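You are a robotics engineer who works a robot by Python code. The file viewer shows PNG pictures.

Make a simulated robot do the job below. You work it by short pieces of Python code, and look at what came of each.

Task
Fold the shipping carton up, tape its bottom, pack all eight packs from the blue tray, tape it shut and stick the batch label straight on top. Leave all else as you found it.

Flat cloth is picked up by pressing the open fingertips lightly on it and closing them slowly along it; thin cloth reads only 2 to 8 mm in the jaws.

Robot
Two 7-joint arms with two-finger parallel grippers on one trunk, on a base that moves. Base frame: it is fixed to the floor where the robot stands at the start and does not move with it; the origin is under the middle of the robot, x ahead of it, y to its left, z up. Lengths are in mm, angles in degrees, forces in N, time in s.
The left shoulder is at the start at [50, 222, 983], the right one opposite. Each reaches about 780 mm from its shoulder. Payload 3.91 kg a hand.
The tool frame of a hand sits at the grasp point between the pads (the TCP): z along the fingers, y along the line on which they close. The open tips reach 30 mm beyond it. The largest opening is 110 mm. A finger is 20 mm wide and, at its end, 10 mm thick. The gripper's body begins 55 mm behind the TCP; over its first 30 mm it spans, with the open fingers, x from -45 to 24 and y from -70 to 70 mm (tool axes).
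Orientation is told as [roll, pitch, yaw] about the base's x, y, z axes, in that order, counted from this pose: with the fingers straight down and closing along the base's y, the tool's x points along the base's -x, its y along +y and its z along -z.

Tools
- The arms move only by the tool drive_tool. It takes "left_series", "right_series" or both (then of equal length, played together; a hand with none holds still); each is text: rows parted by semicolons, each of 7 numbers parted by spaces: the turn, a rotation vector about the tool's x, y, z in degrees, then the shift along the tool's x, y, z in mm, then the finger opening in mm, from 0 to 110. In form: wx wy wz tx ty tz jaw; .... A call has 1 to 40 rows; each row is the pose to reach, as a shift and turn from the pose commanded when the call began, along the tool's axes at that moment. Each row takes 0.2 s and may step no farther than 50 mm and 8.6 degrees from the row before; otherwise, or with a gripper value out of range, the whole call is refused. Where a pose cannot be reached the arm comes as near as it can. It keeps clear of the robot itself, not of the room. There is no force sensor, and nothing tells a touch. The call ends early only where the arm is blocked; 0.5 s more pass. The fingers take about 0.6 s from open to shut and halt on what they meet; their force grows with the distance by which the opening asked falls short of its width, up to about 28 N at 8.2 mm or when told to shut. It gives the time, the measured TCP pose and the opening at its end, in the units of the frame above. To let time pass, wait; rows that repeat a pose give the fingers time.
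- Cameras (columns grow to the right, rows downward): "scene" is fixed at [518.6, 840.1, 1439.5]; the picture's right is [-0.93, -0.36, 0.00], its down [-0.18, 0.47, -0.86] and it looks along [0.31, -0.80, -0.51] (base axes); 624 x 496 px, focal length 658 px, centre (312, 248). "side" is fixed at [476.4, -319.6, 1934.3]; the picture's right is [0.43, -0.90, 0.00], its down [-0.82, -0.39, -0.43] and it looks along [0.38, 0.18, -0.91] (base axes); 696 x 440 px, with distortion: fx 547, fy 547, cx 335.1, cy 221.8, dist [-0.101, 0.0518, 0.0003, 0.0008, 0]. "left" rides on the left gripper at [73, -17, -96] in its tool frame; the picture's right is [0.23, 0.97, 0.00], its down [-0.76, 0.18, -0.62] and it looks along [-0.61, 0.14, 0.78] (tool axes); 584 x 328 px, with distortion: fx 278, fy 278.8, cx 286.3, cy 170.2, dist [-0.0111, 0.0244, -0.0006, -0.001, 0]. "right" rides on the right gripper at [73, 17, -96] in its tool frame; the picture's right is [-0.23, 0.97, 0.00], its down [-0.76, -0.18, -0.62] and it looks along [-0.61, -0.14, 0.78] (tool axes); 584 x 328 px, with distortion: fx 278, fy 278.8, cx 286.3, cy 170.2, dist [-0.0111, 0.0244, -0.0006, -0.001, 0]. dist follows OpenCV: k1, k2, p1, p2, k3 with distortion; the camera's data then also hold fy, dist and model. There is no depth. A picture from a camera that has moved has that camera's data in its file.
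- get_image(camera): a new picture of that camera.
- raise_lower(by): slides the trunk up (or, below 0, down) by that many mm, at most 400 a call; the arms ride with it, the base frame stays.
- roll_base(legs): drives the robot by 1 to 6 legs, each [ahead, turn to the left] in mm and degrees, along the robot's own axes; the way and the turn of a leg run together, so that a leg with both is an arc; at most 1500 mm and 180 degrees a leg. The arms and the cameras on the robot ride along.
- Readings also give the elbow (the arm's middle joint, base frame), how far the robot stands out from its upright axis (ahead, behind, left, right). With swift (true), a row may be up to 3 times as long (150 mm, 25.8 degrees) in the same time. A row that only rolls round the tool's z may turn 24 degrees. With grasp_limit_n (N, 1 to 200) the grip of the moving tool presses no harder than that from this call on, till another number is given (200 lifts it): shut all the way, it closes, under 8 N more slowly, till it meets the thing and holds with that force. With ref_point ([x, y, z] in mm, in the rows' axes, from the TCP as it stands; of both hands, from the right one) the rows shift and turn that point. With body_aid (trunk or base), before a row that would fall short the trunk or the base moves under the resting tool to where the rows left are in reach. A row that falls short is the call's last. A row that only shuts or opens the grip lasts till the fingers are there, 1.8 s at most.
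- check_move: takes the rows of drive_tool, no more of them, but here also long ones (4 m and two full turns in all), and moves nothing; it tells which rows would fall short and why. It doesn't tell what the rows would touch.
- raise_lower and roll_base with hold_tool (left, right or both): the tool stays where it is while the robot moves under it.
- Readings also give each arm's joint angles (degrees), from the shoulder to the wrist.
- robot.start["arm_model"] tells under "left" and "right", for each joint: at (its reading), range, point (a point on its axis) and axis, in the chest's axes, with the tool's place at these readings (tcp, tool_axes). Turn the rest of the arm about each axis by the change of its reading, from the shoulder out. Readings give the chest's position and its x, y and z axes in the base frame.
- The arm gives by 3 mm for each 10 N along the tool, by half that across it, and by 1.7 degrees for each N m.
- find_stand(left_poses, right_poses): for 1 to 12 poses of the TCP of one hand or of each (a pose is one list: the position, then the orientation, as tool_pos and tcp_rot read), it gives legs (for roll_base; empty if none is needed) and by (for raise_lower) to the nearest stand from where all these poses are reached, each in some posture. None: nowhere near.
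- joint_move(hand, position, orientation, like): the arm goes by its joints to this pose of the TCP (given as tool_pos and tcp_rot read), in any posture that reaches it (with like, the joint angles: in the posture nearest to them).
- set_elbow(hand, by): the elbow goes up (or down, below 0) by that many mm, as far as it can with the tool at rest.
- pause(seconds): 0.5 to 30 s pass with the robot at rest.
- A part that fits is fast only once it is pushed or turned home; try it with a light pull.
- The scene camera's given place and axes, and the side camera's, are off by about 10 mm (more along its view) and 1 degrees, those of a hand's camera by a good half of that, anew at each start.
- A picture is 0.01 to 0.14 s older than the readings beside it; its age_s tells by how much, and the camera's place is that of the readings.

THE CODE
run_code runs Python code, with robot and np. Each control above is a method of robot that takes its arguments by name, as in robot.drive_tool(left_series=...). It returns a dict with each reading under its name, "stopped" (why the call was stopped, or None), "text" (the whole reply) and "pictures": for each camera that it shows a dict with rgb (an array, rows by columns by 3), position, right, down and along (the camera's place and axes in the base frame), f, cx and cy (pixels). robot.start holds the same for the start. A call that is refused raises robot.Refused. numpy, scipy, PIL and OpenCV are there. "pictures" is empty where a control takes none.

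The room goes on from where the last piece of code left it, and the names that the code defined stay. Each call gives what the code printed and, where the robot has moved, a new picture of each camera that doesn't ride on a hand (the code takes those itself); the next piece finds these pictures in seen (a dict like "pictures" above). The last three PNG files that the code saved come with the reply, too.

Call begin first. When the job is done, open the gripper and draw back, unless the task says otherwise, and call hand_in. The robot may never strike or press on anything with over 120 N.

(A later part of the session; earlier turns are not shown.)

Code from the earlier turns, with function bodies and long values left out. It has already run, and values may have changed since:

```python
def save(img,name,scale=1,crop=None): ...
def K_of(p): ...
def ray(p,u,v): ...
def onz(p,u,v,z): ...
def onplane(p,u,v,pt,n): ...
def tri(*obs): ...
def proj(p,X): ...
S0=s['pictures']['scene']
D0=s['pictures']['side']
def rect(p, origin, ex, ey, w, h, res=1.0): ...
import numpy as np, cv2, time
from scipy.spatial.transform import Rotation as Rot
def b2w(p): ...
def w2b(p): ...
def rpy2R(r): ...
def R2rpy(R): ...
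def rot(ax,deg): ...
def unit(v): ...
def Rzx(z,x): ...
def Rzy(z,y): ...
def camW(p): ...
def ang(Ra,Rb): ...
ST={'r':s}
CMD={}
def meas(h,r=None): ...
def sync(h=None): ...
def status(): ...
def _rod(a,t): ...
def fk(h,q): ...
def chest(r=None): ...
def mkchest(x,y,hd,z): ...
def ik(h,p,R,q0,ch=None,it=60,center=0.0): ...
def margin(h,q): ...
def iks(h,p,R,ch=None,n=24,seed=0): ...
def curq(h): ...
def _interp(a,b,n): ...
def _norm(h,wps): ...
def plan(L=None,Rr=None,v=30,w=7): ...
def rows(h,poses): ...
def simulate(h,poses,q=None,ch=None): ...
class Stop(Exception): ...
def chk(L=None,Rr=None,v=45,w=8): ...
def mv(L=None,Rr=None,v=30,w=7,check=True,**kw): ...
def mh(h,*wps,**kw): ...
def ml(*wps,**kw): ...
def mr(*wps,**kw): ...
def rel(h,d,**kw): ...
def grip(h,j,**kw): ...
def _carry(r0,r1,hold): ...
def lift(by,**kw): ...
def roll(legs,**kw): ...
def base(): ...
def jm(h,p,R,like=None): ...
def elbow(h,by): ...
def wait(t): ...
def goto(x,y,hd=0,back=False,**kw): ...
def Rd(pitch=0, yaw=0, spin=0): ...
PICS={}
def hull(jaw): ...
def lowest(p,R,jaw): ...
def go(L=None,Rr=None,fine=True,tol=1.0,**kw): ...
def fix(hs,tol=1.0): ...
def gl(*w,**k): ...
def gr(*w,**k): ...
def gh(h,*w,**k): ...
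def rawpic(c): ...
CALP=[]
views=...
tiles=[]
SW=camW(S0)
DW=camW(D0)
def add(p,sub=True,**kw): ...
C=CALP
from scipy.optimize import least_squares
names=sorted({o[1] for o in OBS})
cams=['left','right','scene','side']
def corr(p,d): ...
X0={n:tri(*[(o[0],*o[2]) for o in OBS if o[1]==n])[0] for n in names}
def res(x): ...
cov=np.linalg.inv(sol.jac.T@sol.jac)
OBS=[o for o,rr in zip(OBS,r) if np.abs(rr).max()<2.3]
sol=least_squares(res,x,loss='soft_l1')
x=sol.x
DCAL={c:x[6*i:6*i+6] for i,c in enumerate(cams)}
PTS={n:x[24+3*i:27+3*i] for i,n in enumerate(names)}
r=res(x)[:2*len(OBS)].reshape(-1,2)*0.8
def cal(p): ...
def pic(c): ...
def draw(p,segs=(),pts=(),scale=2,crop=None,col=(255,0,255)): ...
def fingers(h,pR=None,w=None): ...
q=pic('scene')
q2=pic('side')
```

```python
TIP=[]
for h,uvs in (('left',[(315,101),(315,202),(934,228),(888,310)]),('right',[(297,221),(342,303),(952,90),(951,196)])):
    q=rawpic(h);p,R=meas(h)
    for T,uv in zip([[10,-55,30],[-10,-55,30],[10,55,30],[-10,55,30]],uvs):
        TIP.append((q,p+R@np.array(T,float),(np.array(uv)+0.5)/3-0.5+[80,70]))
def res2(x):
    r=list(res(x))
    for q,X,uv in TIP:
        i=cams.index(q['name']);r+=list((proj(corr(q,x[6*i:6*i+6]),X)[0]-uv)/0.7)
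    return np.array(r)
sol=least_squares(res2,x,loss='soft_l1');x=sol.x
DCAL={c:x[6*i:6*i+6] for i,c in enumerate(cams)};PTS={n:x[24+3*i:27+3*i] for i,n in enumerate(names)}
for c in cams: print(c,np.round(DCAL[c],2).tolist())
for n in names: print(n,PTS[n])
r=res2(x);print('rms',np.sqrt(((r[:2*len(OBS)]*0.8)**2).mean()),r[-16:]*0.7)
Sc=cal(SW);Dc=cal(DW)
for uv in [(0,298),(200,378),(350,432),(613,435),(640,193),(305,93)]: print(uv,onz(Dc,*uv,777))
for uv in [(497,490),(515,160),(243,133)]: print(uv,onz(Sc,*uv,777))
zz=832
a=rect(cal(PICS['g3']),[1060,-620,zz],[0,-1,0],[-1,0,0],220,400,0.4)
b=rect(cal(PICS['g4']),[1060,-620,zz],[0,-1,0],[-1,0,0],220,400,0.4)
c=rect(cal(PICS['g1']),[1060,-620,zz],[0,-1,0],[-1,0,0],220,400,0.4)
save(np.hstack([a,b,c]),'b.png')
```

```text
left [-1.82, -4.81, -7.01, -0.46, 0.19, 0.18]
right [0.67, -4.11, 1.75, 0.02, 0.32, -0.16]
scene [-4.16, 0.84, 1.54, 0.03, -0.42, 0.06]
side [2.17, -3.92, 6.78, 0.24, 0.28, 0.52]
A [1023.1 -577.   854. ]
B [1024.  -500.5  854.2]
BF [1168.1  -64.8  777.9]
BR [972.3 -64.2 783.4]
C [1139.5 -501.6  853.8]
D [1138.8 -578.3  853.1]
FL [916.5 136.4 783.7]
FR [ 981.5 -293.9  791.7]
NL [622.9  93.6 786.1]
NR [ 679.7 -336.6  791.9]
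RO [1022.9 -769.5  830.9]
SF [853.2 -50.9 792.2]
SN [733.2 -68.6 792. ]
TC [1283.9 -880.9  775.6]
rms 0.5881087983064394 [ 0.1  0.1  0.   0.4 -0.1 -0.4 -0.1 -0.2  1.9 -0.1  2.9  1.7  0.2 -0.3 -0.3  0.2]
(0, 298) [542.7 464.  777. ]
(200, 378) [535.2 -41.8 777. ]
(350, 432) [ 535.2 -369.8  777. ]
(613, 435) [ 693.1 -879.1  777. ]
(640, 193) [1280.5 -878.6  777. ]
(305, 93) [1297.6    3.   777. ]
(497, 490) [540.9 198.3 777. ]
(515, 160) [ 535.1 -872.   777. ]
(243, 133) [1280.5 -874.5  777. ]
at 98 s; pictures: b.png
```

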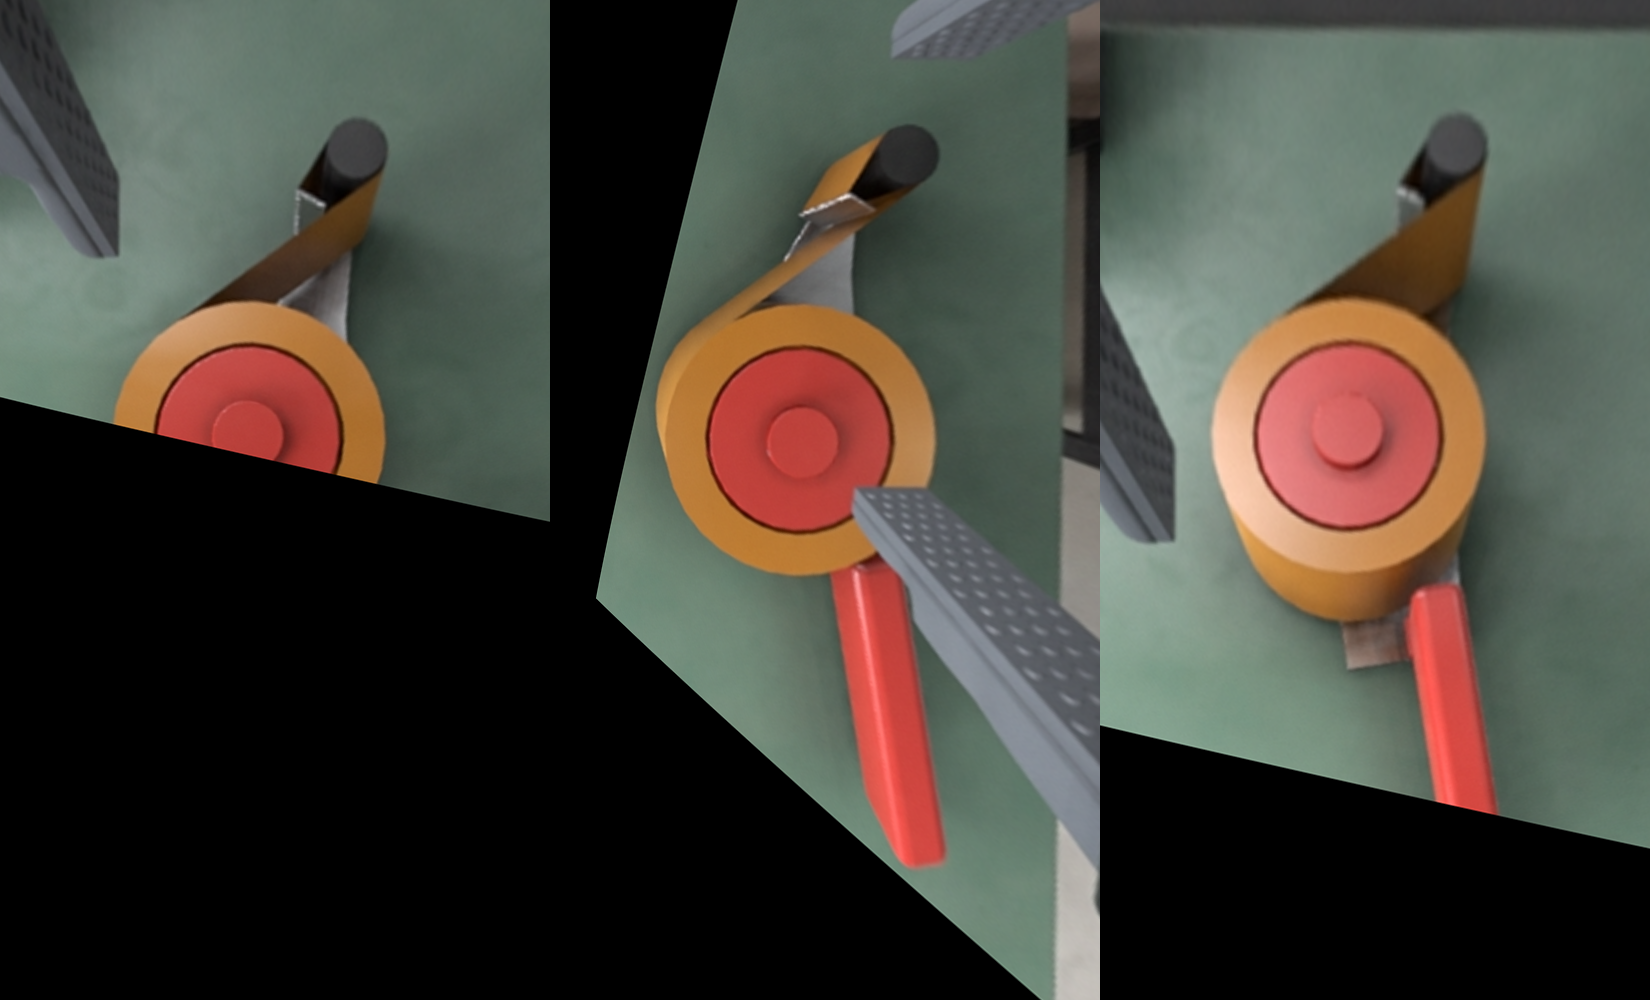

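```python
GUN0=dict(hub=np.array([885.2,-719.6]),roller=np.array([1000,-762.8]),blade=np.array([984.4,-740]))
go([([680,-200,1080],Rd(10,0,0),0)],[([680,-700,1080],Rd(10,0,0),0)],fine=False)
roll([[-200,0]])
goto(200,-110,0)
status()
```

```text
left p [ 573.5  116.9 1078.6] z [0.16, -0.01, -0.99] x [-0.99, 0.05, -0.17] w 0.0 err [0. 0. 0.] 0.0 q [95.8, 61.8, -65.9, 123.7, 100.5, -108.0, 62.3] elb [ 428.7  358.1 1148.5]
right p [ 549.3 -381.9 1080.1] z [0.17, -0.01, -0.98] x [-0.98, 0.04, -0.17] w 0.0 err [0. 0. 0.] 0.0 q [113.6, 67.6, -85.4, 125.3, 104.3, -101.0, 59.9] elb [ 360.2 -608.7 1179.9]
t 110.4 base [ 208.9 -112.3] -1.8 chest z 1127.9 stopped None
at 110 s; pictures: scene, side
```

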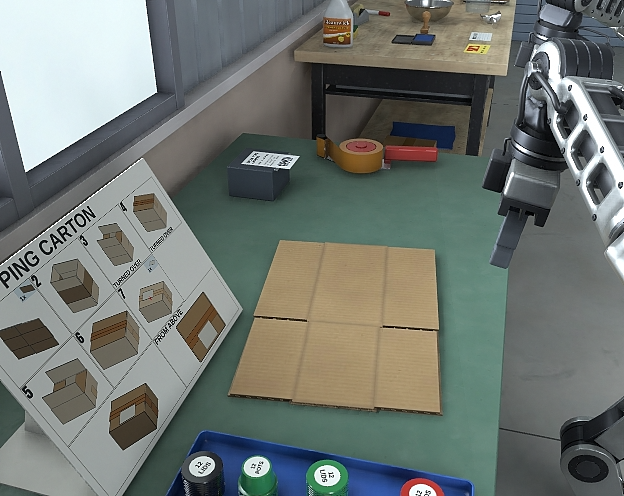

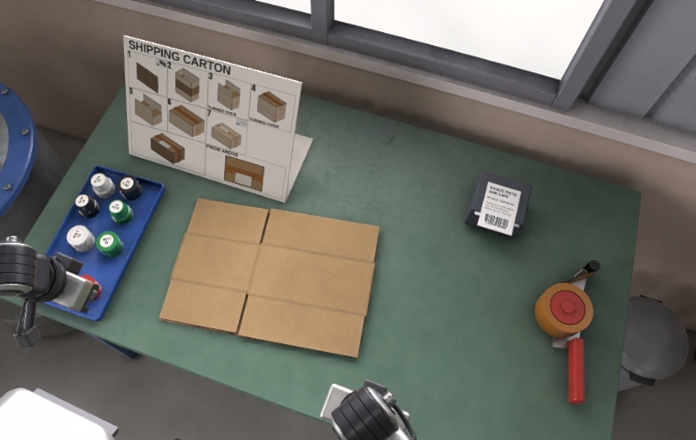

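```python
gr(([680,-420,900],Rd(0,0,0),0),([680,-420,815],))
status()
for z in (812,810,809,808,807,806,805,804):
    mr(([680,-420,z],),check=False);print(z,meas('right')[0],ST['r']['chest position'][2])
    if meas('right')[0][2]-z>2: break
mr(([680,-420,860],));status()
```

```text
left p [ 573.5  116.5 1078.5] z [0.16, -0.01, -0.99] x [-0.99, 0.05, -0.17] w 0.0 err [ 0.1 -0.4 -0.1] 0.1 q [95.8, 61.8, -65.9, 123.8, 100.5, -108.0, 62.3] elb [ 428.7  358.1 1148.5]
right p [ 679.3 -419.6  814.9] z [-0.0, 0.0, -1.0] x [-1.0, 0.0, 0.0] w 0.0 err [-0.7  0.4 -0.1] 0.1 q [82.0, 50.6, -101.5, 86.3, 86.0, -72.1, 35.0] elb [ 445.3 -559.  1093. ]
t 113.1 base [ 208.9 -112.3] -1.8 chest z 1127.9 stopped None
812 [ 680.1 -419.6  813.2] 1127.9
810 [ 678.8 -419.3  808.6] 1127.9
809 [ 678.8 -419.3  808.6] 1127.9
808 [ 678.8 -419.3  808.6] 1127.9
807 [ 678.8 -419.3  808.6] 1127.3
806 [ 678.8 -419.3  808.6] 1127.3
left p [ 573.6  116.7 1078.7] z [0.16, -0.01, -0.99] x [-0.99, 0.05, -0.16] w 0.0 err [ 0.2 -0.2  0.1] 0.1 q [95.8, 61.8, -65.8, 123.7, 100.5, -108.0, 62.3] elb [ 428.7  358.1 1148.5]
right p [ 679.3 -420.3  859.7] z [0.0, 0.0, -1.0] x [-1.0, 0.0, 0.0] w 0.0 err [-0.7 -0.3 -0.3] 0.1 q [85.9, 52.7, -98.7, 89.3, 87.7, -78.1, 35.2] elb [ 437.3 -568.2 1110.7]
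t 116.2 base [ 208.9 -112.3] -1.8 chest z 1127.5 stopped None
at 116 s; pictures: scene, side
```

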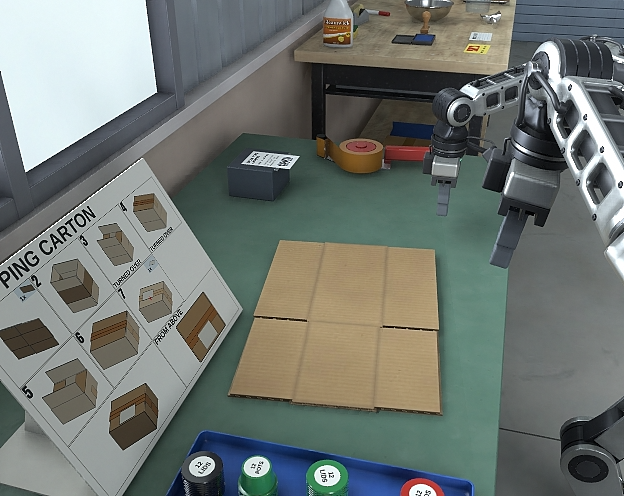

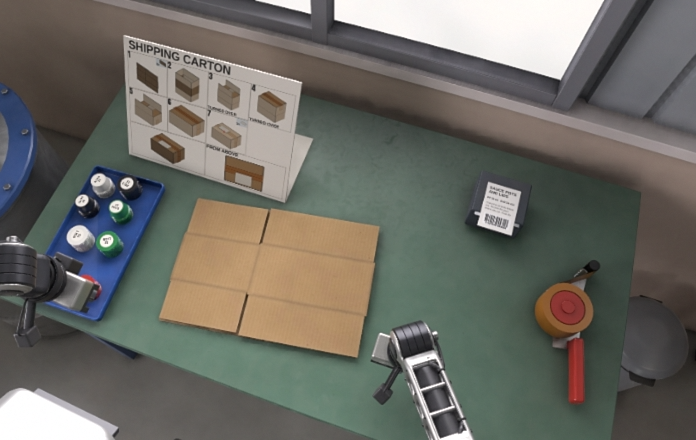

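```python
ZT=778.
c0=np.array([800.2,-100.1,0]);a0=8.1
def onc(c,a,dx,dy,z): return c+rot('z',a)@np.array([dx,dy,0])+[0,0,z]
pl=lambda c,a,z:(onc(c,a,-35,160,z),Rd(0,a,0))
pr=lambda c,a,z:(onc(c,a,-35,-150,z),Rd(0,a,0))
go([pl(c0,a0,900),pl(c0,a0,832)],[pr(c0,a0,900),pr(c0,a0,832)])
for z in (820,816,814,813):
    mv([pl(c0,a0,z)],[pr(c0,a0,z)],v=6,check=False);print(z,meas('left')[0],meas('right')[0])
status()
```

```text
820 [742.6  53.7 824.6] [ 787.4 -253.9  821.7]
816 [742.4  53.9 820.8] [ 788.2 -253.7  822.2]
814 [741.5  52.7 820.7] [ 788.3 -253.6  822.5]
813 [741.3  53.7 819.4] [ 788.7 -253.8  823.2]
left p [741.3  53.7 819.4] z [0.01, -0.0, -1.0] x [-0.99, -0.14, -0.01] w 0.0 err [-1.7  0.3  6.4] 0.4 q [72.3, 30.9, -83.5, 72.4, 76.2, -82.6, 51.6] elb [ 519.7  234.7 1048.7]
right p [ 788.7 -253.8  823.2] z [0.0, -0.0, -1.0] x [-0.99, -0.15, -0.0] w 0.0 err [ 2.  -0.3 10.2] 0.4 q [80.1, 11.1, -96.2, 43.8, 89.0, -77.3, 23.0] elb [ 540.5 -384.5 1076.3]
t 122.4 base [ 208.9 -112.3] -1.8 chest z 1127.7 stopped None
at 122 s; pictures: scene, side
```

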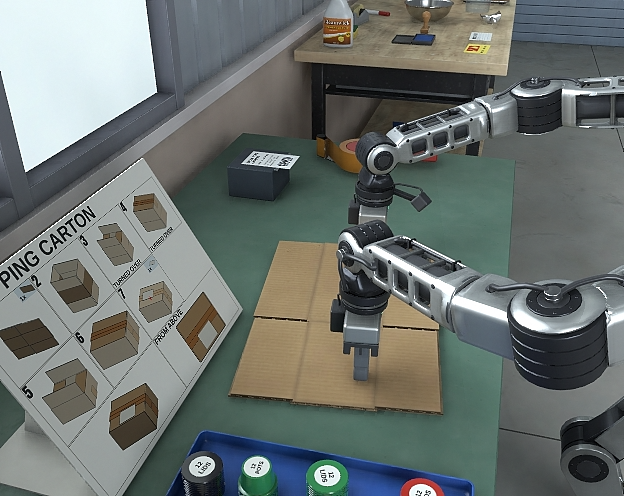

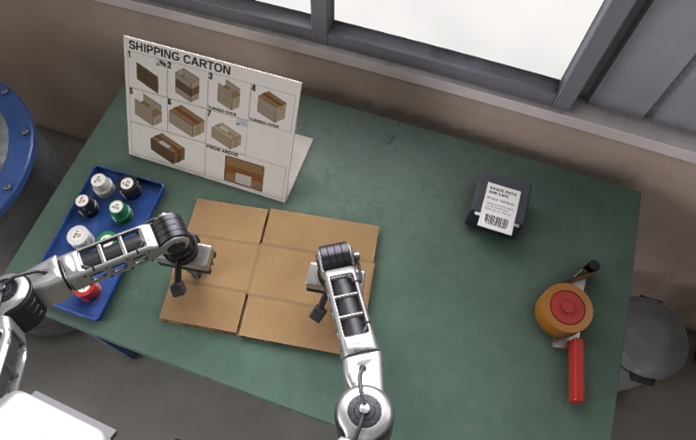

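```python
zl,zr=817.5,819.5
mv([pl(c0,a0,zl)],[pr(c0,a0,zr)],v=6,check=False);print(meas('left')[0],meas('right')[0])
c1=np.array([715,-115,0.]);a1=4
mv([pl(c1,a1,zl)],[pr(c1,a1,zr)],v=8)
status()
D=pic('side');save(rect(D,[1000,250,790],[0,-1,0],[-1,0,0],700,600,0.7),'a.png')
```

```text
[741.7  53.4 819.7] [ 788.9 -253.9  823. ]
left p [669.6  42.1 822. ] z [0.0, -0.0, -1.0] x [-1.0, -0.07, -0.0] w 0.0 err [ 0.6 -0.   4.5] 0.3 q [70.7, 39.1, -85.1, 94.7, 74.4, -83.8, 61.6] elb [ 499.   272.4 1044.3]
right p [ 692.7 -268.1  821.6] z [0.01, 0.0, -1.0] x [-1.0, -0.07, -0.01] w 0.0 err [ 2.1 -1.   2.1] 0.8 q [83.2, 30.5, -101.5, 84.5, 85.0, -74.2, 49.1] elb [ 509.  -478.9 1089.7]
t 125.9 base [ 208.9 -112.3] -1.8 chest z 1126.6 stopped None
at 126 s; pictures: scene, side, a.png
```

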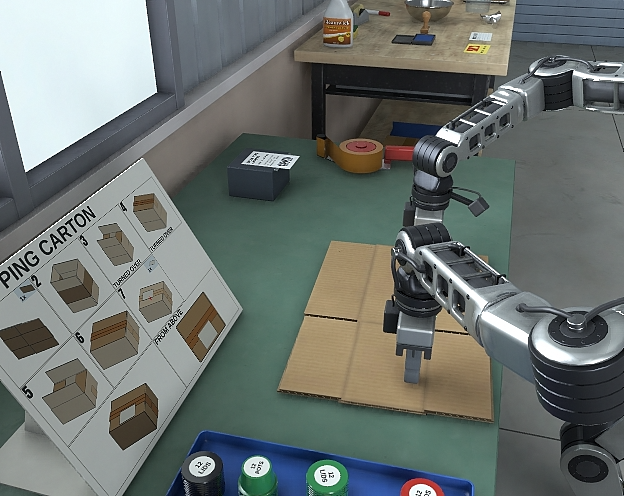

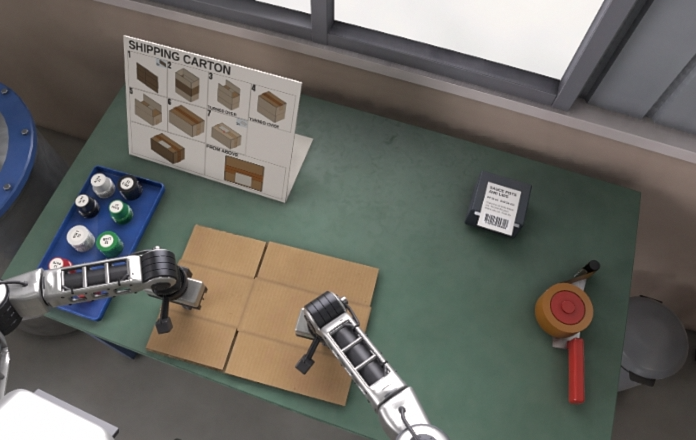

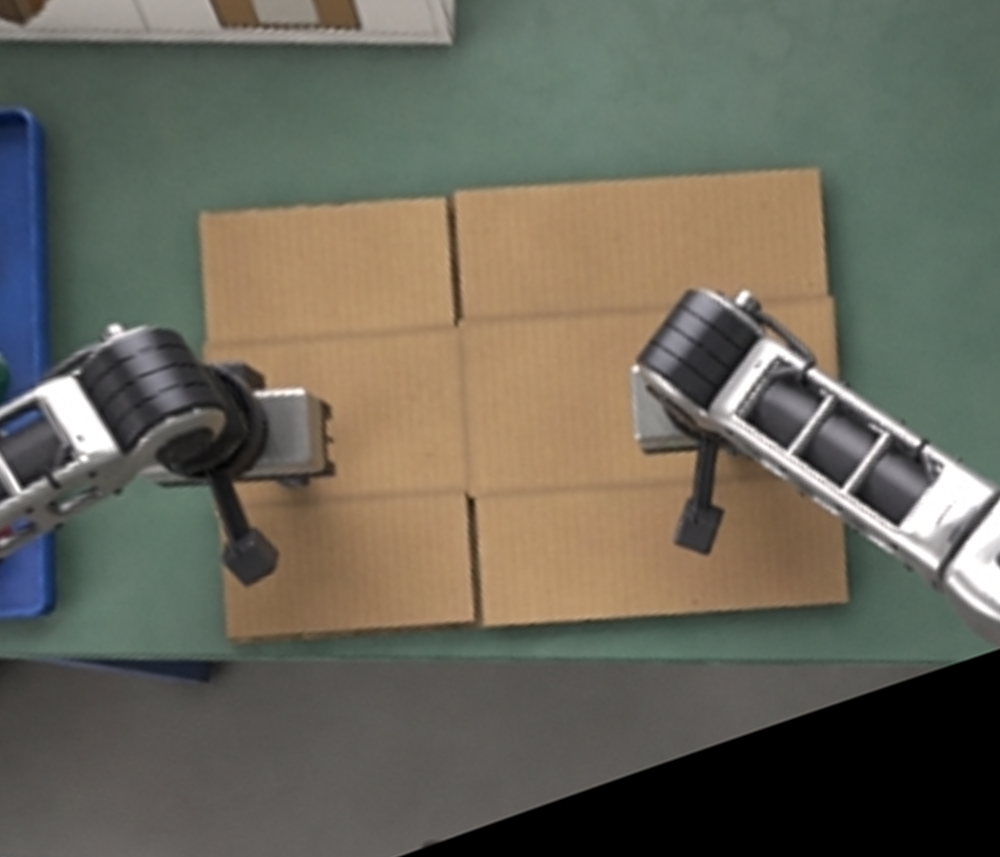

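```python
c2=np.array([626,-130,0.]);a2=0.4
mv([pl(c2,a2,zl+1)],[pr(c2,a2,zr)],v=8)
mv([pl(c2,a2,900)],[pr(c2,a2,900)],v=20)
sync()
roll([[-150,1.8]])
status()
D=pic('side');save(rect(D,[1000,250,790],[0,-1,0],[-1,0,0],700,600,0.7),'a.png')
```

```text
left p [437.   42.5 902.9] z [0.0, -0.0, -1.0] x [-1.0, -0.03, -0.0] w 0.0 err [0. 0. 0.] 0.0 q [74.1, 45.2, -80.2, 117.6, 79.3, -93.7, 73.4] elb [ 327.7  308.3 1078.9]
right p [ 450.1 -269.   901.8] z [0.0, 0.0, -1.0] x [-1.0, -0.04, -0.0] w 0.0 err [0. 0. 0.] 0.0 q [89.3, 44.9, -98.1, 114.3, 86.0, -82.3, 67.1] elb [ 331.6 -531.1 1129.1]
t 132.0 base [  59.1 -109.3] -0.4 chest z 1135.3 stopped None
at 132 s; pictures: scene, side, a.png
```

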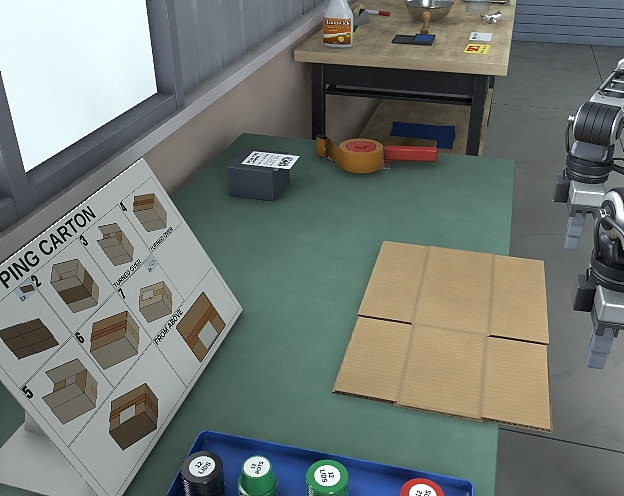

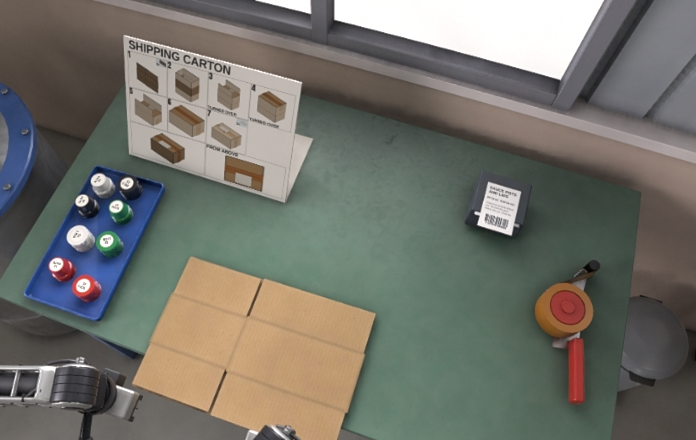

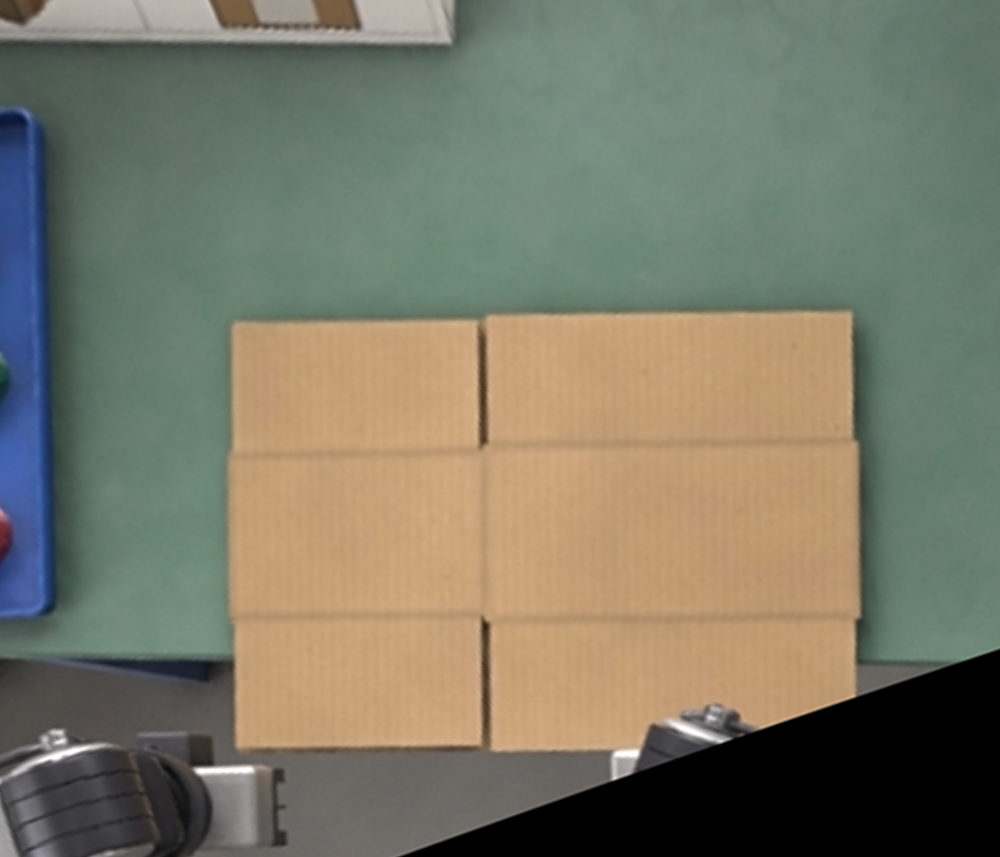

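```python
lift(-70)
print(Rd(90,0,-90).round(2),Rd(90,0,90).round(2))
go([([400,60,850],Rd(45,0,45),110),([400,40,800],Rd(90,0,90),110)],[([400,-270,850],Rd(45,0,-45),110),([420,-220,785],Rd(90,0,-90),110)])
status()
pr_=pic('right');pl_=pic('left')
save(rect(pr_,[476,-60,830],[0,-1,0],[0,0,-1],310,90,0.2),'a.png')
save(rect(pl_,[476,120,830],[0,-1,0],[0,0,-1],310,90,0.2),'b.png')
save(pr_,'c.png',2)
```

```text
[[-0. -0.  1.]
 [-1.  0.  0.]
 [-0. -1. -0.]] [[-0.  0.  1.]
 [ 1.  0.  0.]
 [-0.  1. -0.]]
Traceback (most recent call last):
  File "code26", line 4, in <module>
    go([([400,60,850],Rd(45,0,45),110),([400,40,800],Rd(90,0,90),110)],[([400,-270,850],Rd(45,0,-45),110),([420,-220,785],Rd(90,0,-90),110)])
    ~~^^^^^^^^^^^^^^^^^^^^^^^^^^^^^^^^^^^^^^^^^^^^^^^^^^^^^^^^^^^^^^^^^^^^^^^^^^^^^^^^^^^^^^^^^^^^^^^^^^^^^^^^^^^^^^^^^^^^^^^^^^^^^^^^^^^^^^^
Stop: CHECK: left hand would fall short: row 7, 8, 9, 10, 11, 12, 13, 14, 15, 16 (row 7: joint 4 at its end (1 is at the shoulder); short by 3.0 mm and 3.0 degrees; another posture of the arm reaches the last pose; with body_aid the robot looks for a place from which the rows are in reach)
right hand would fall short: row 8, 9, 10, 11, 12 (row 8: joint 4 at its end (1 is at the shoulder); short by 7.0 mm and 7.0 degrees; another posture of the arm reaches the last pose; with body_aid the robot looks for a place from which the rows are in reach)
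at 133 s; pictures: scene, side
```

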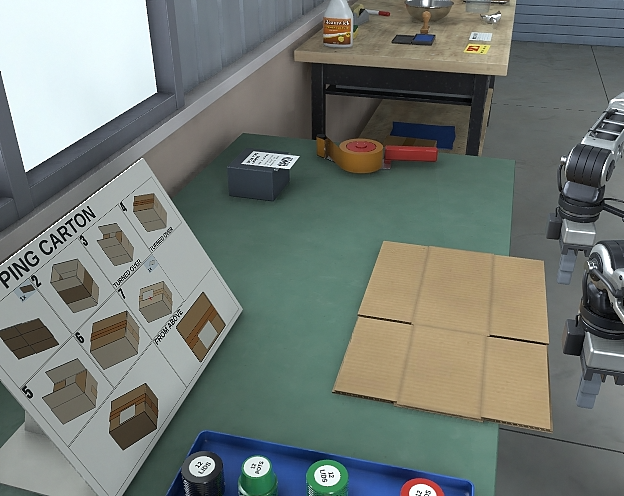

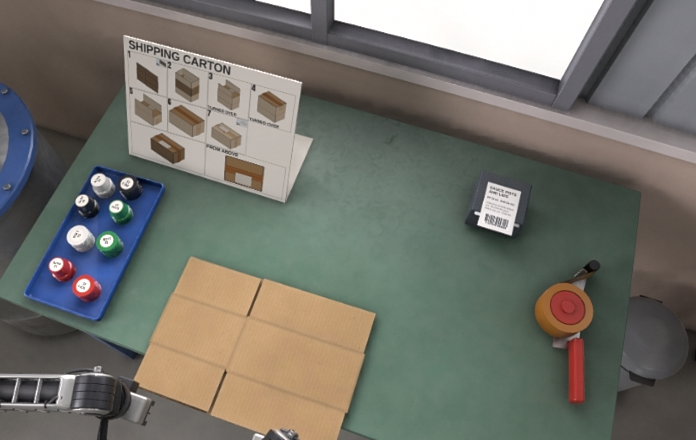

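```python
for q4 in (2,20,45,90,130,144):
    x_,R_,P,A=fk('right',[90,40,-90,q4,90,0,0]);print(q4,np.linalg.norm(P[5]-P[1]).round())
roll([[-110,0]]);lift(40)
go([([380,60,850],Rd(45,0,45),110),([400,40,800],Rd(90,0,90),110)],[([380,-270,850],Rd(45,0,-45),110),([420,-220,785],Rd(90,0,-90),110)])
status()
pr_=pic('right');pl_=pic('left')
save(rect(pr_,[476,-60,830],[0,-1,0],[0,0,-1],310,90,0.2),'a.png')
save(rect(pl_,[476,120,830],[0,-1,0],[0,0,-1],310,90,0.2),'b.png')
save(pr_,'c.png',2)
```

```text
2 586.0
20 584.0
45 556.0
90 442.0
130 284.0
144 219.0
left p [401.2  40.4 799.7] z [1.0, 0.01, 0.0] x [-0.01, 1.0, -0.01] w 110.3 err [ 1.2  0.4 -0.3] 0.5 q [59.7, 35.6, -121.8, 107.2, -43.7, -93.6, 33.8] elb [212.  274.8 968.9]
right p [ 419.7 -220.1  785.8] z [1.0, 0.0, -0.0] x [0.0, -1.0, 0.0] w 109.9 err [-0.3 -0.1  0.8] 0.2 q [61.7, 25.5, -124.0, 99.1, -37.3, -94.0, 35.8] elb [ 236.3 -444.5  967.6]
t 141.8 base [ -52.8 -110.9] -0.3 chest z 1106.1 stopped None
at 142 s; pictures: scene, side, a.png, b.png, c.png
```

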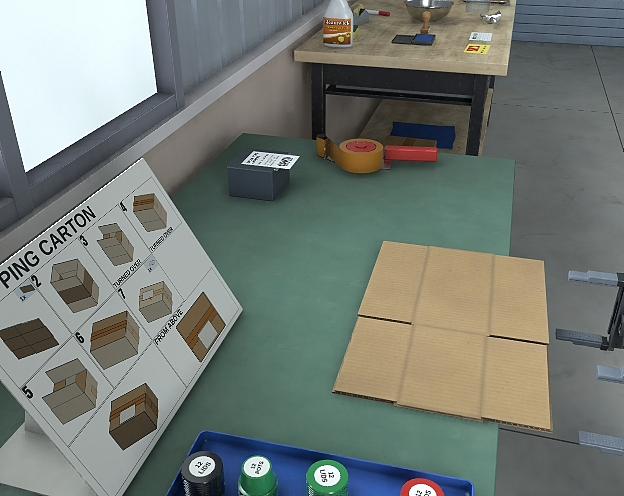

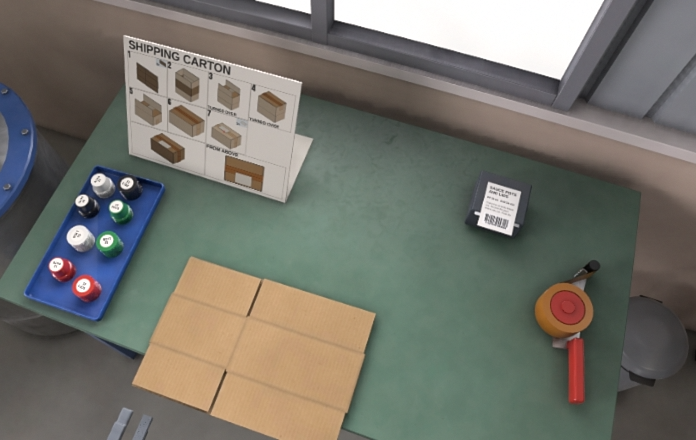

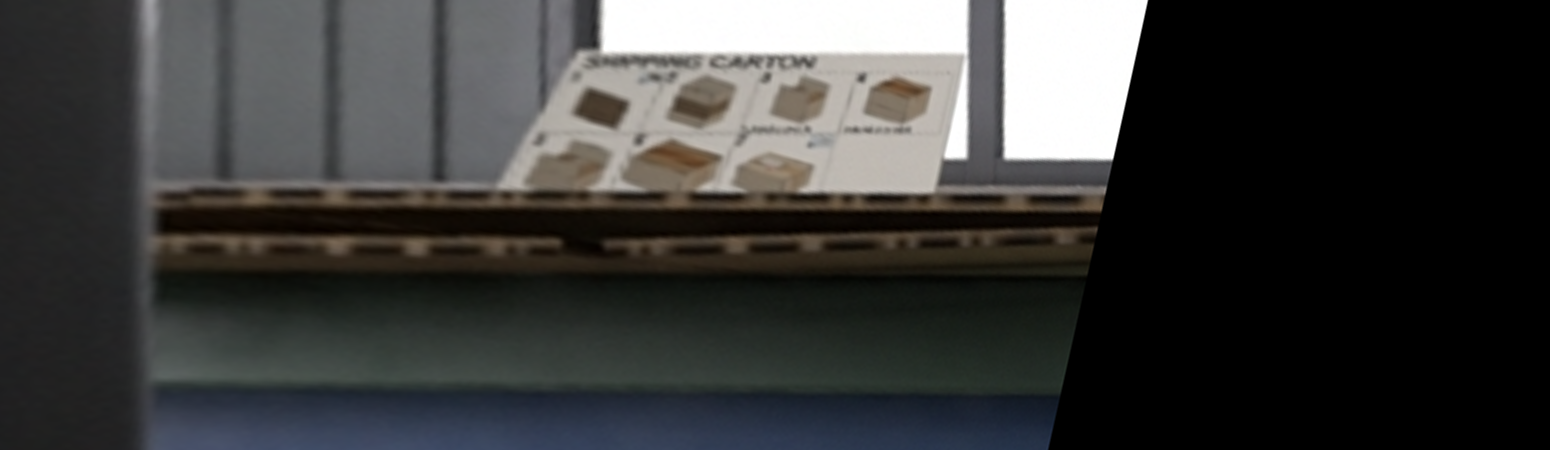

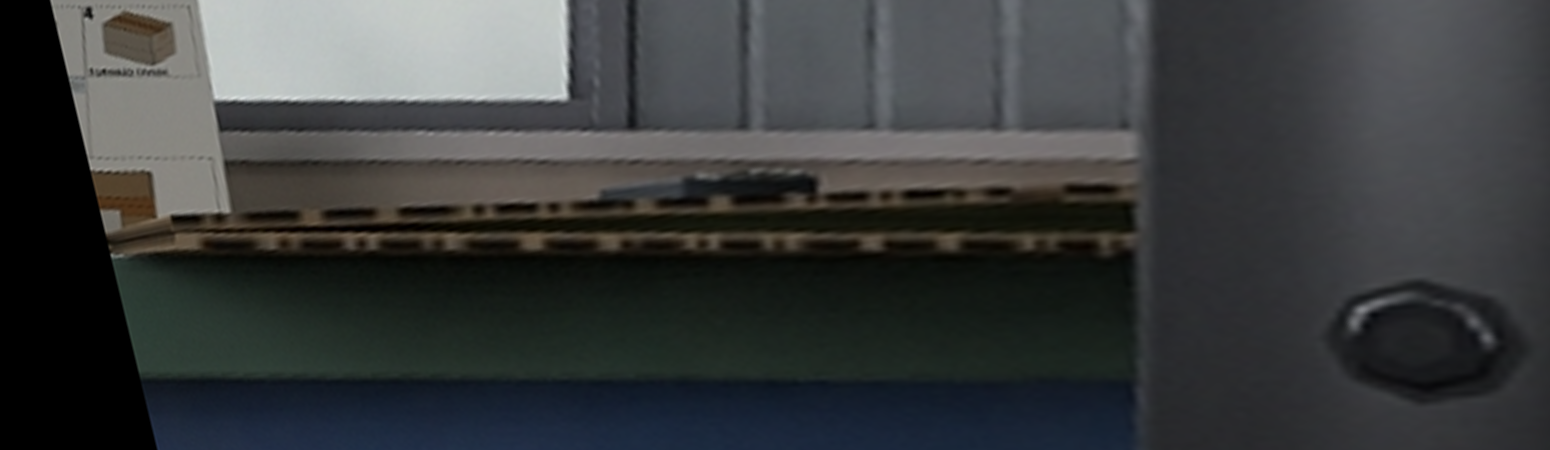

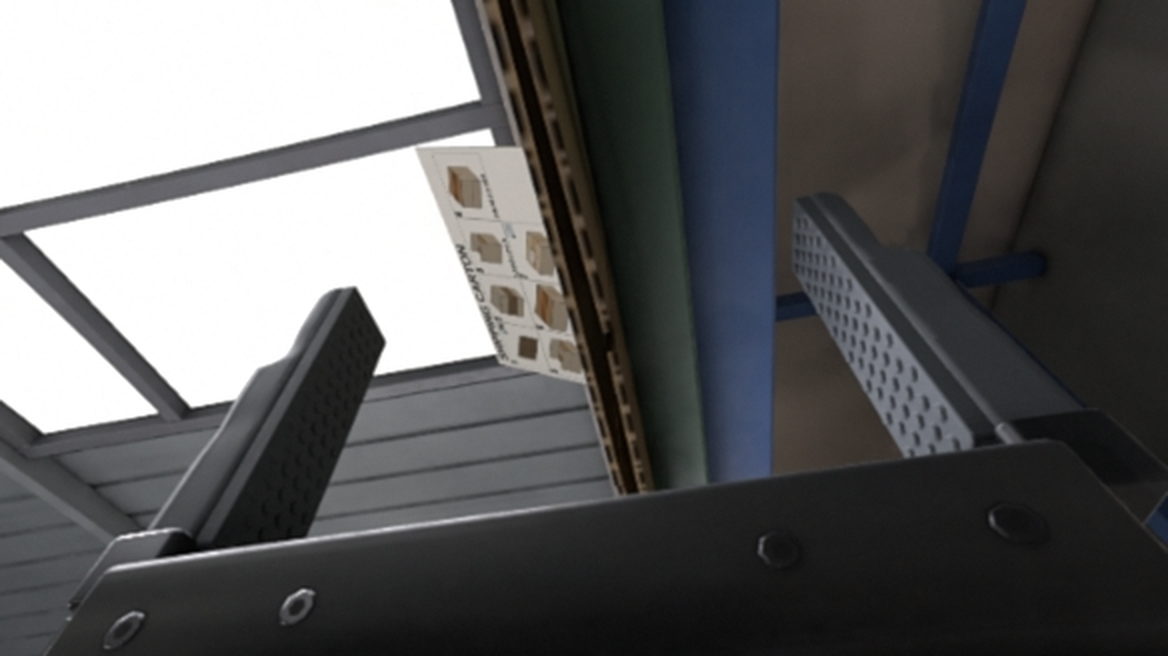

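```python
RL=Rd(90,0,90);RR=Rd(90,0,-90)
gl(([430,55,783],RL,40))
ml(([486,55,783],),v=15);print(grip('left',0))
gr(([420,-280,850],Rd(60,0,-90),110))
p1=pic('right')
gr(([440,-280,860],Rd(30,0,-90),110))
p2=pic('right')
a=rect(p1,[520,-180,792],[0,-1,0],[-1,0,0],200,70,0.2);b=rect(p2,[520,-180,792],[0,-1,0],[-1,0,0],200,70,0.2)
save(np.vstack([a,b]),'a.png');print(p1['position'],p2['position']);status()
```

```text
7.6
[ 330.7 -355.2  882. ] [ 378.5 -356.2  931.3]
left p [487.3  53.8 784.7] z [1.0, -0.0, 0.0] x [0.0, 1.0, -0.01] w 7.5 err [ 1.3 -1.2  1.7] 0.3 q [61.5, 31.9, -118.8, 88.4, -41.0, -78.8, 42.3] elb [226.  252.8 979.7]
right p [ 439.7 -279.4  861.7] z [0.5, 0.0, -0.87] x [-0.0, -1.0, -0.0] w 109.9 err [-0.3  0.6  1.7] 0.2 q [92.4, 44.1, -110.4, 111.9, 53.1, -63.6, -9.6] elb [ 225.7 -526.5 1115.2]
t 149.0 base [ -52.8 -110.9] -0.3 chest z 1112.9 stopped None
at 149 s; pictures: scene, side, a.png
```

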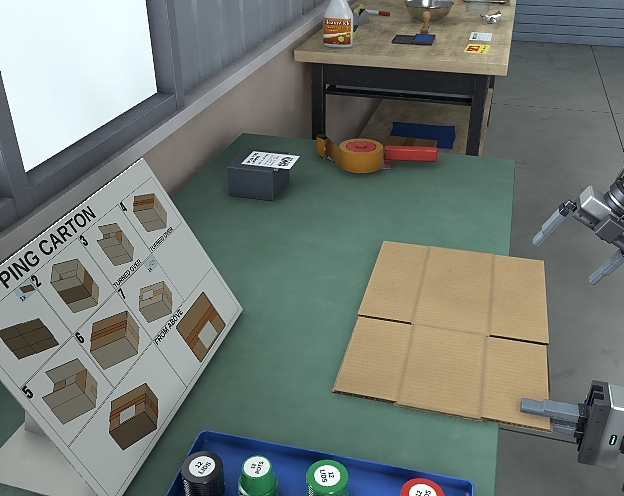

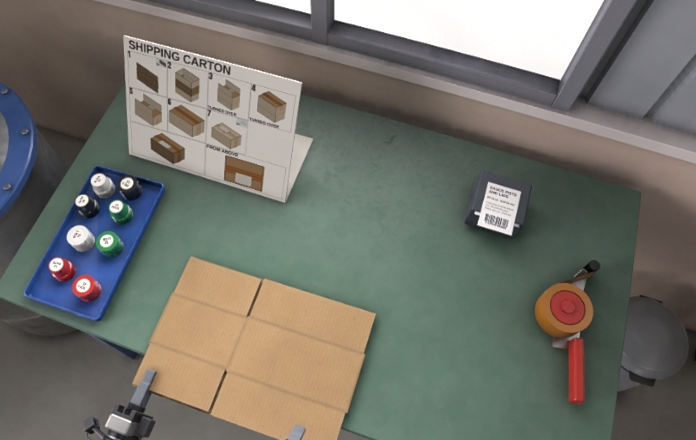

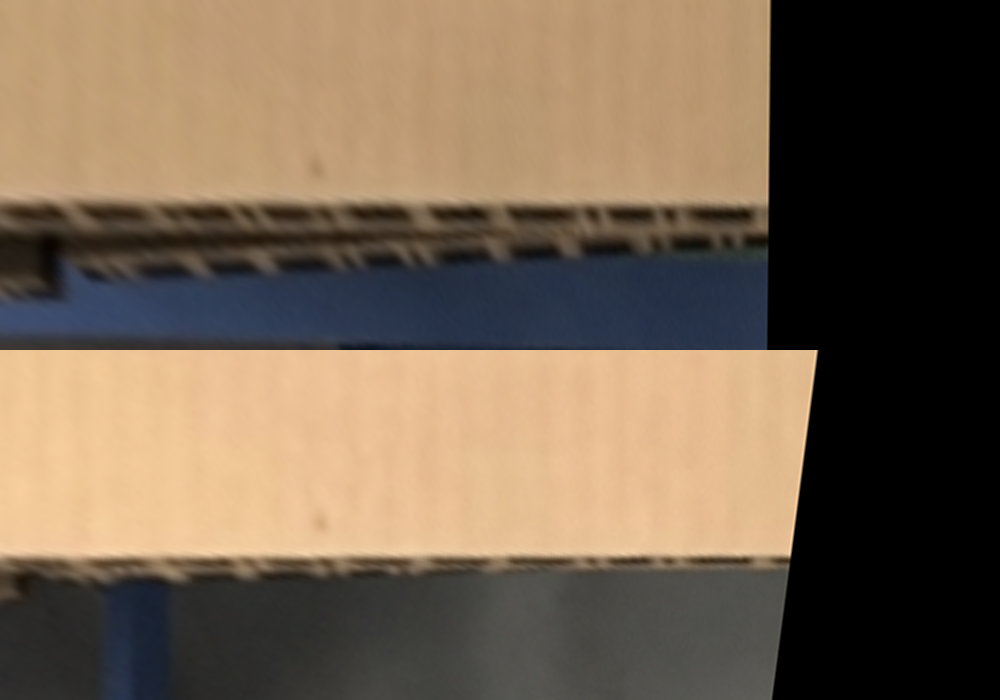

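```python
def at(pt,R,off,j=None): return (np.array(pt,float)-R@np.array(off,float),R,j)
Rh=Rd(70,0,-90);off=[0,20,30]
gr(at([440,-215,800],Rh,off,40),at([470,-215,786.5],Rh,off,40))
print(meas('right')[0]+meas('right')[1]@off)
mr(at([480.5,-215,786.5],Rh,off),v=4)
print(meas('right')[0]+meas('right')[1]@off)
p1=pic('right')
mr(at([482,-215,792],Rh,off),at([485,-215,800],Rh,off),v=3)
print(meas('right')[0]+meas('right')[1]@off)
p2=pic('right')
save(np.vstack([draw(p1,scale=4,crop=(180,60,430,180)),draw(p2,scale=4,crop=(180,60,430,180))]),'a.png')
```

```text
[ 469.6 -215.6  785.7]
[ 480.2 -216.7  786.1]
[ 485.5 -217.3  798.1]
at 153 s; pictures: scene, side, a.png
```

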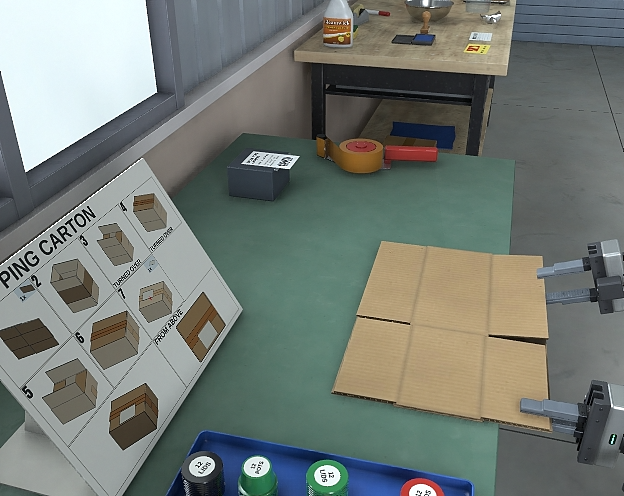

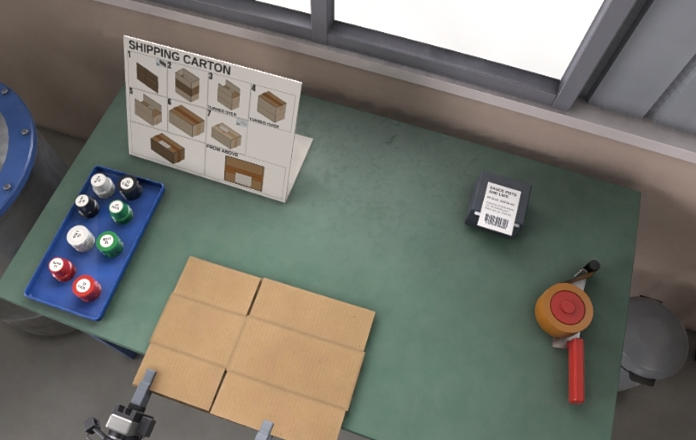

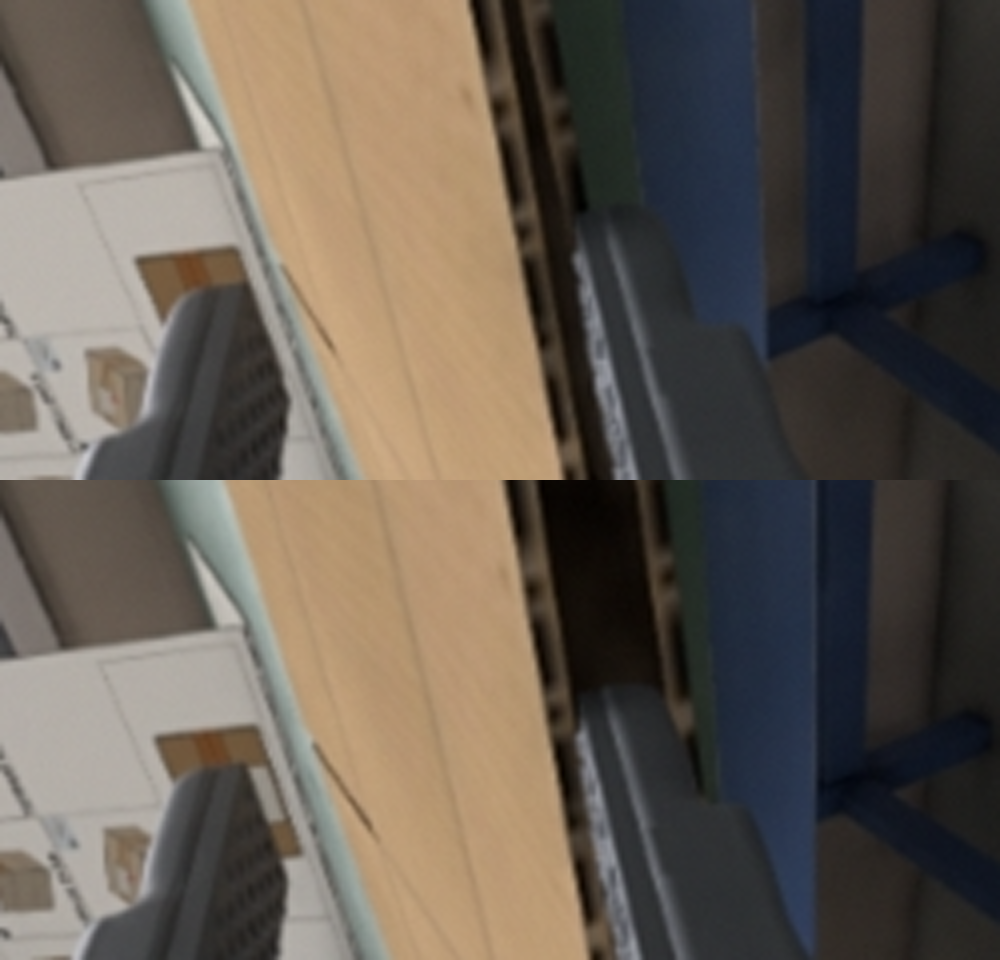

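```python
Rh2=Rd(80,0,-90)
mr(at([490,-215,803],Rh2,off),at([520,-215,798.5],Rh2,off),v=5,w=3)
p1=pic('right')
# close while keeping the lower pad in place
pad=CMD['right'][0]+Rh2@off
mr(at(pad,Rh2,[0,5,30],10),v=4)
mr(at(pad,Rh2,[0,1.6,30],0),v=4);print(grip('right',0))
p2=pic('right');save(np.vstack([draw(p1,scale=3,crop=(150,40,480,220)),draw(p2,scale=3,crop=(150,40,480,220))]),'a.png');status()
```

```text
3.1
left p [487.7  54.8 783.1] z [1.0, 0.01, 0.01] x [-0.01, 1.0, -0.01] w 7.5 err [ 1.7 -0.2  0.1] 0.7 q [61.4, 31.7, -118.6, 88.2, -40.6, -79.2, 42.1] elb [225.3 252.2 977.3]
right p [ 490.6 -217.   806.6] z [0.99, -0.0, -0.16] x [-0.0, -1.0, 0.0] w 3.1 err [-0.1 -2.   1.3] 0.6 q [69.0, 25.8, -118.7, 94.6, -23.1, -77.9, 32.7] elb [ 253.4 -448.5 1003.5]
t 158.0 base [ -52.8 -110.9] -0.3 chest z 1112.2 stopped None
at 158 s; pictures: scene, side, a.png
```

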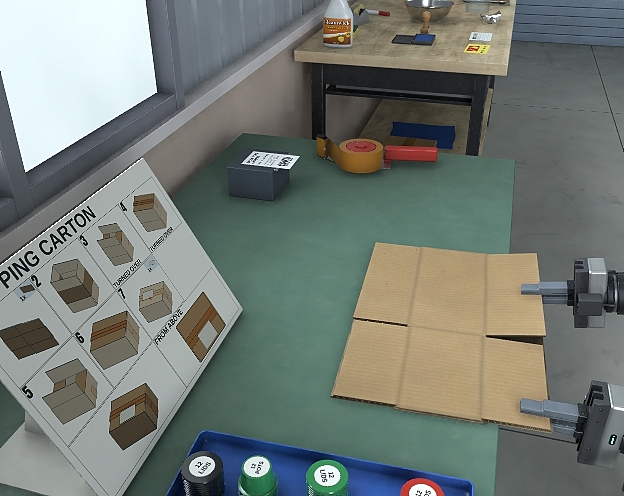

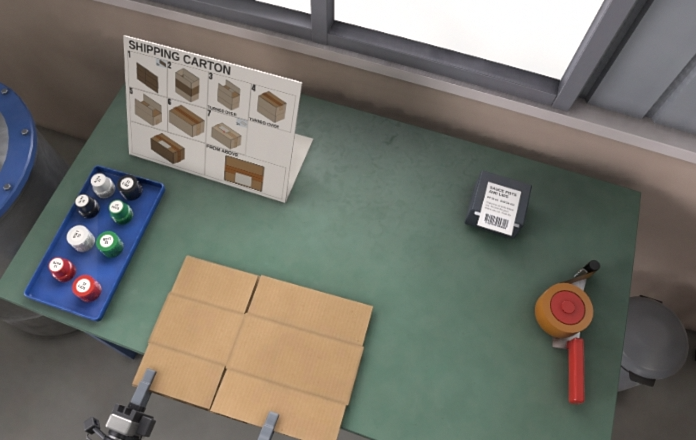

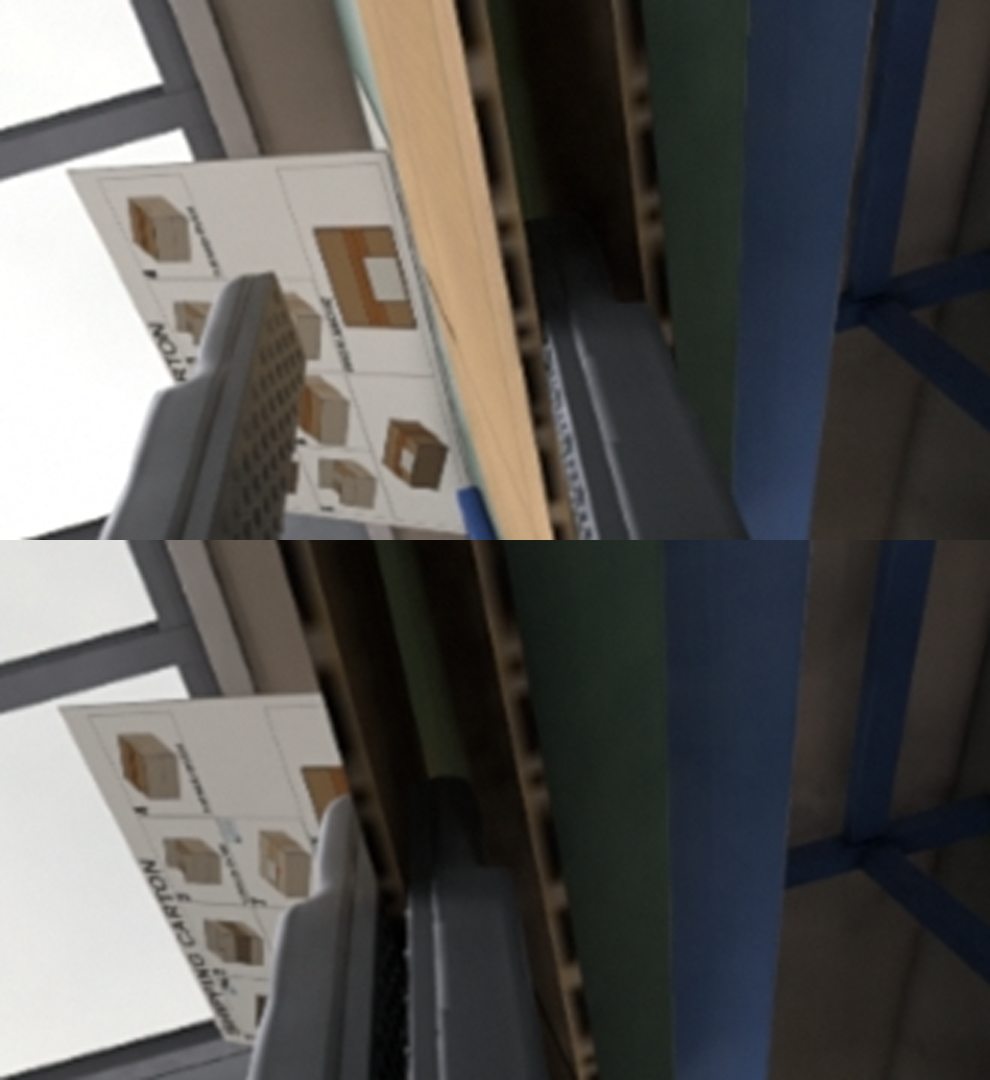

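```python
grip('left',40);ml(([440,55,783],),v=15)
sync('right')
mr(([490,-213,835],RR),v=6,w=2)
gl(([400,20,800],RL,110))
p1=pic('left');save(p1,'a.png',2);p2=pic('right');save(p2,'b.png',2);status()
```

```text
left p [401.2  19.7 799.4] z [1.0, -0.0, 0.0] x [0.0, 1.0, 0.0] w 110.0 err [ 1.2 -0.3 -0.6] 0.2 q [57.8, 32.4, -120.1, 105.0, -43.6, -93.8, 32.1] elb [214.4 257.4 964.2]
right p [ 489.4 -213.1  834.7] z [1.0, 0.0, -0.02] x [0.0, -1.0, 0.01] w 3.1 err [-0.6 -0.1 -0.3] 1.2 q [69.5, 25.1, -119.5, 95.3, -29.5, -83.8, 33.8] elb [ 254.9 -443.2 1008.9]
t 162.9 base [ -52.8 -110.9] -0.3 chest z 1112.4 stopped None
at 163 s; pictures: scene, side, a.png, b.png
```

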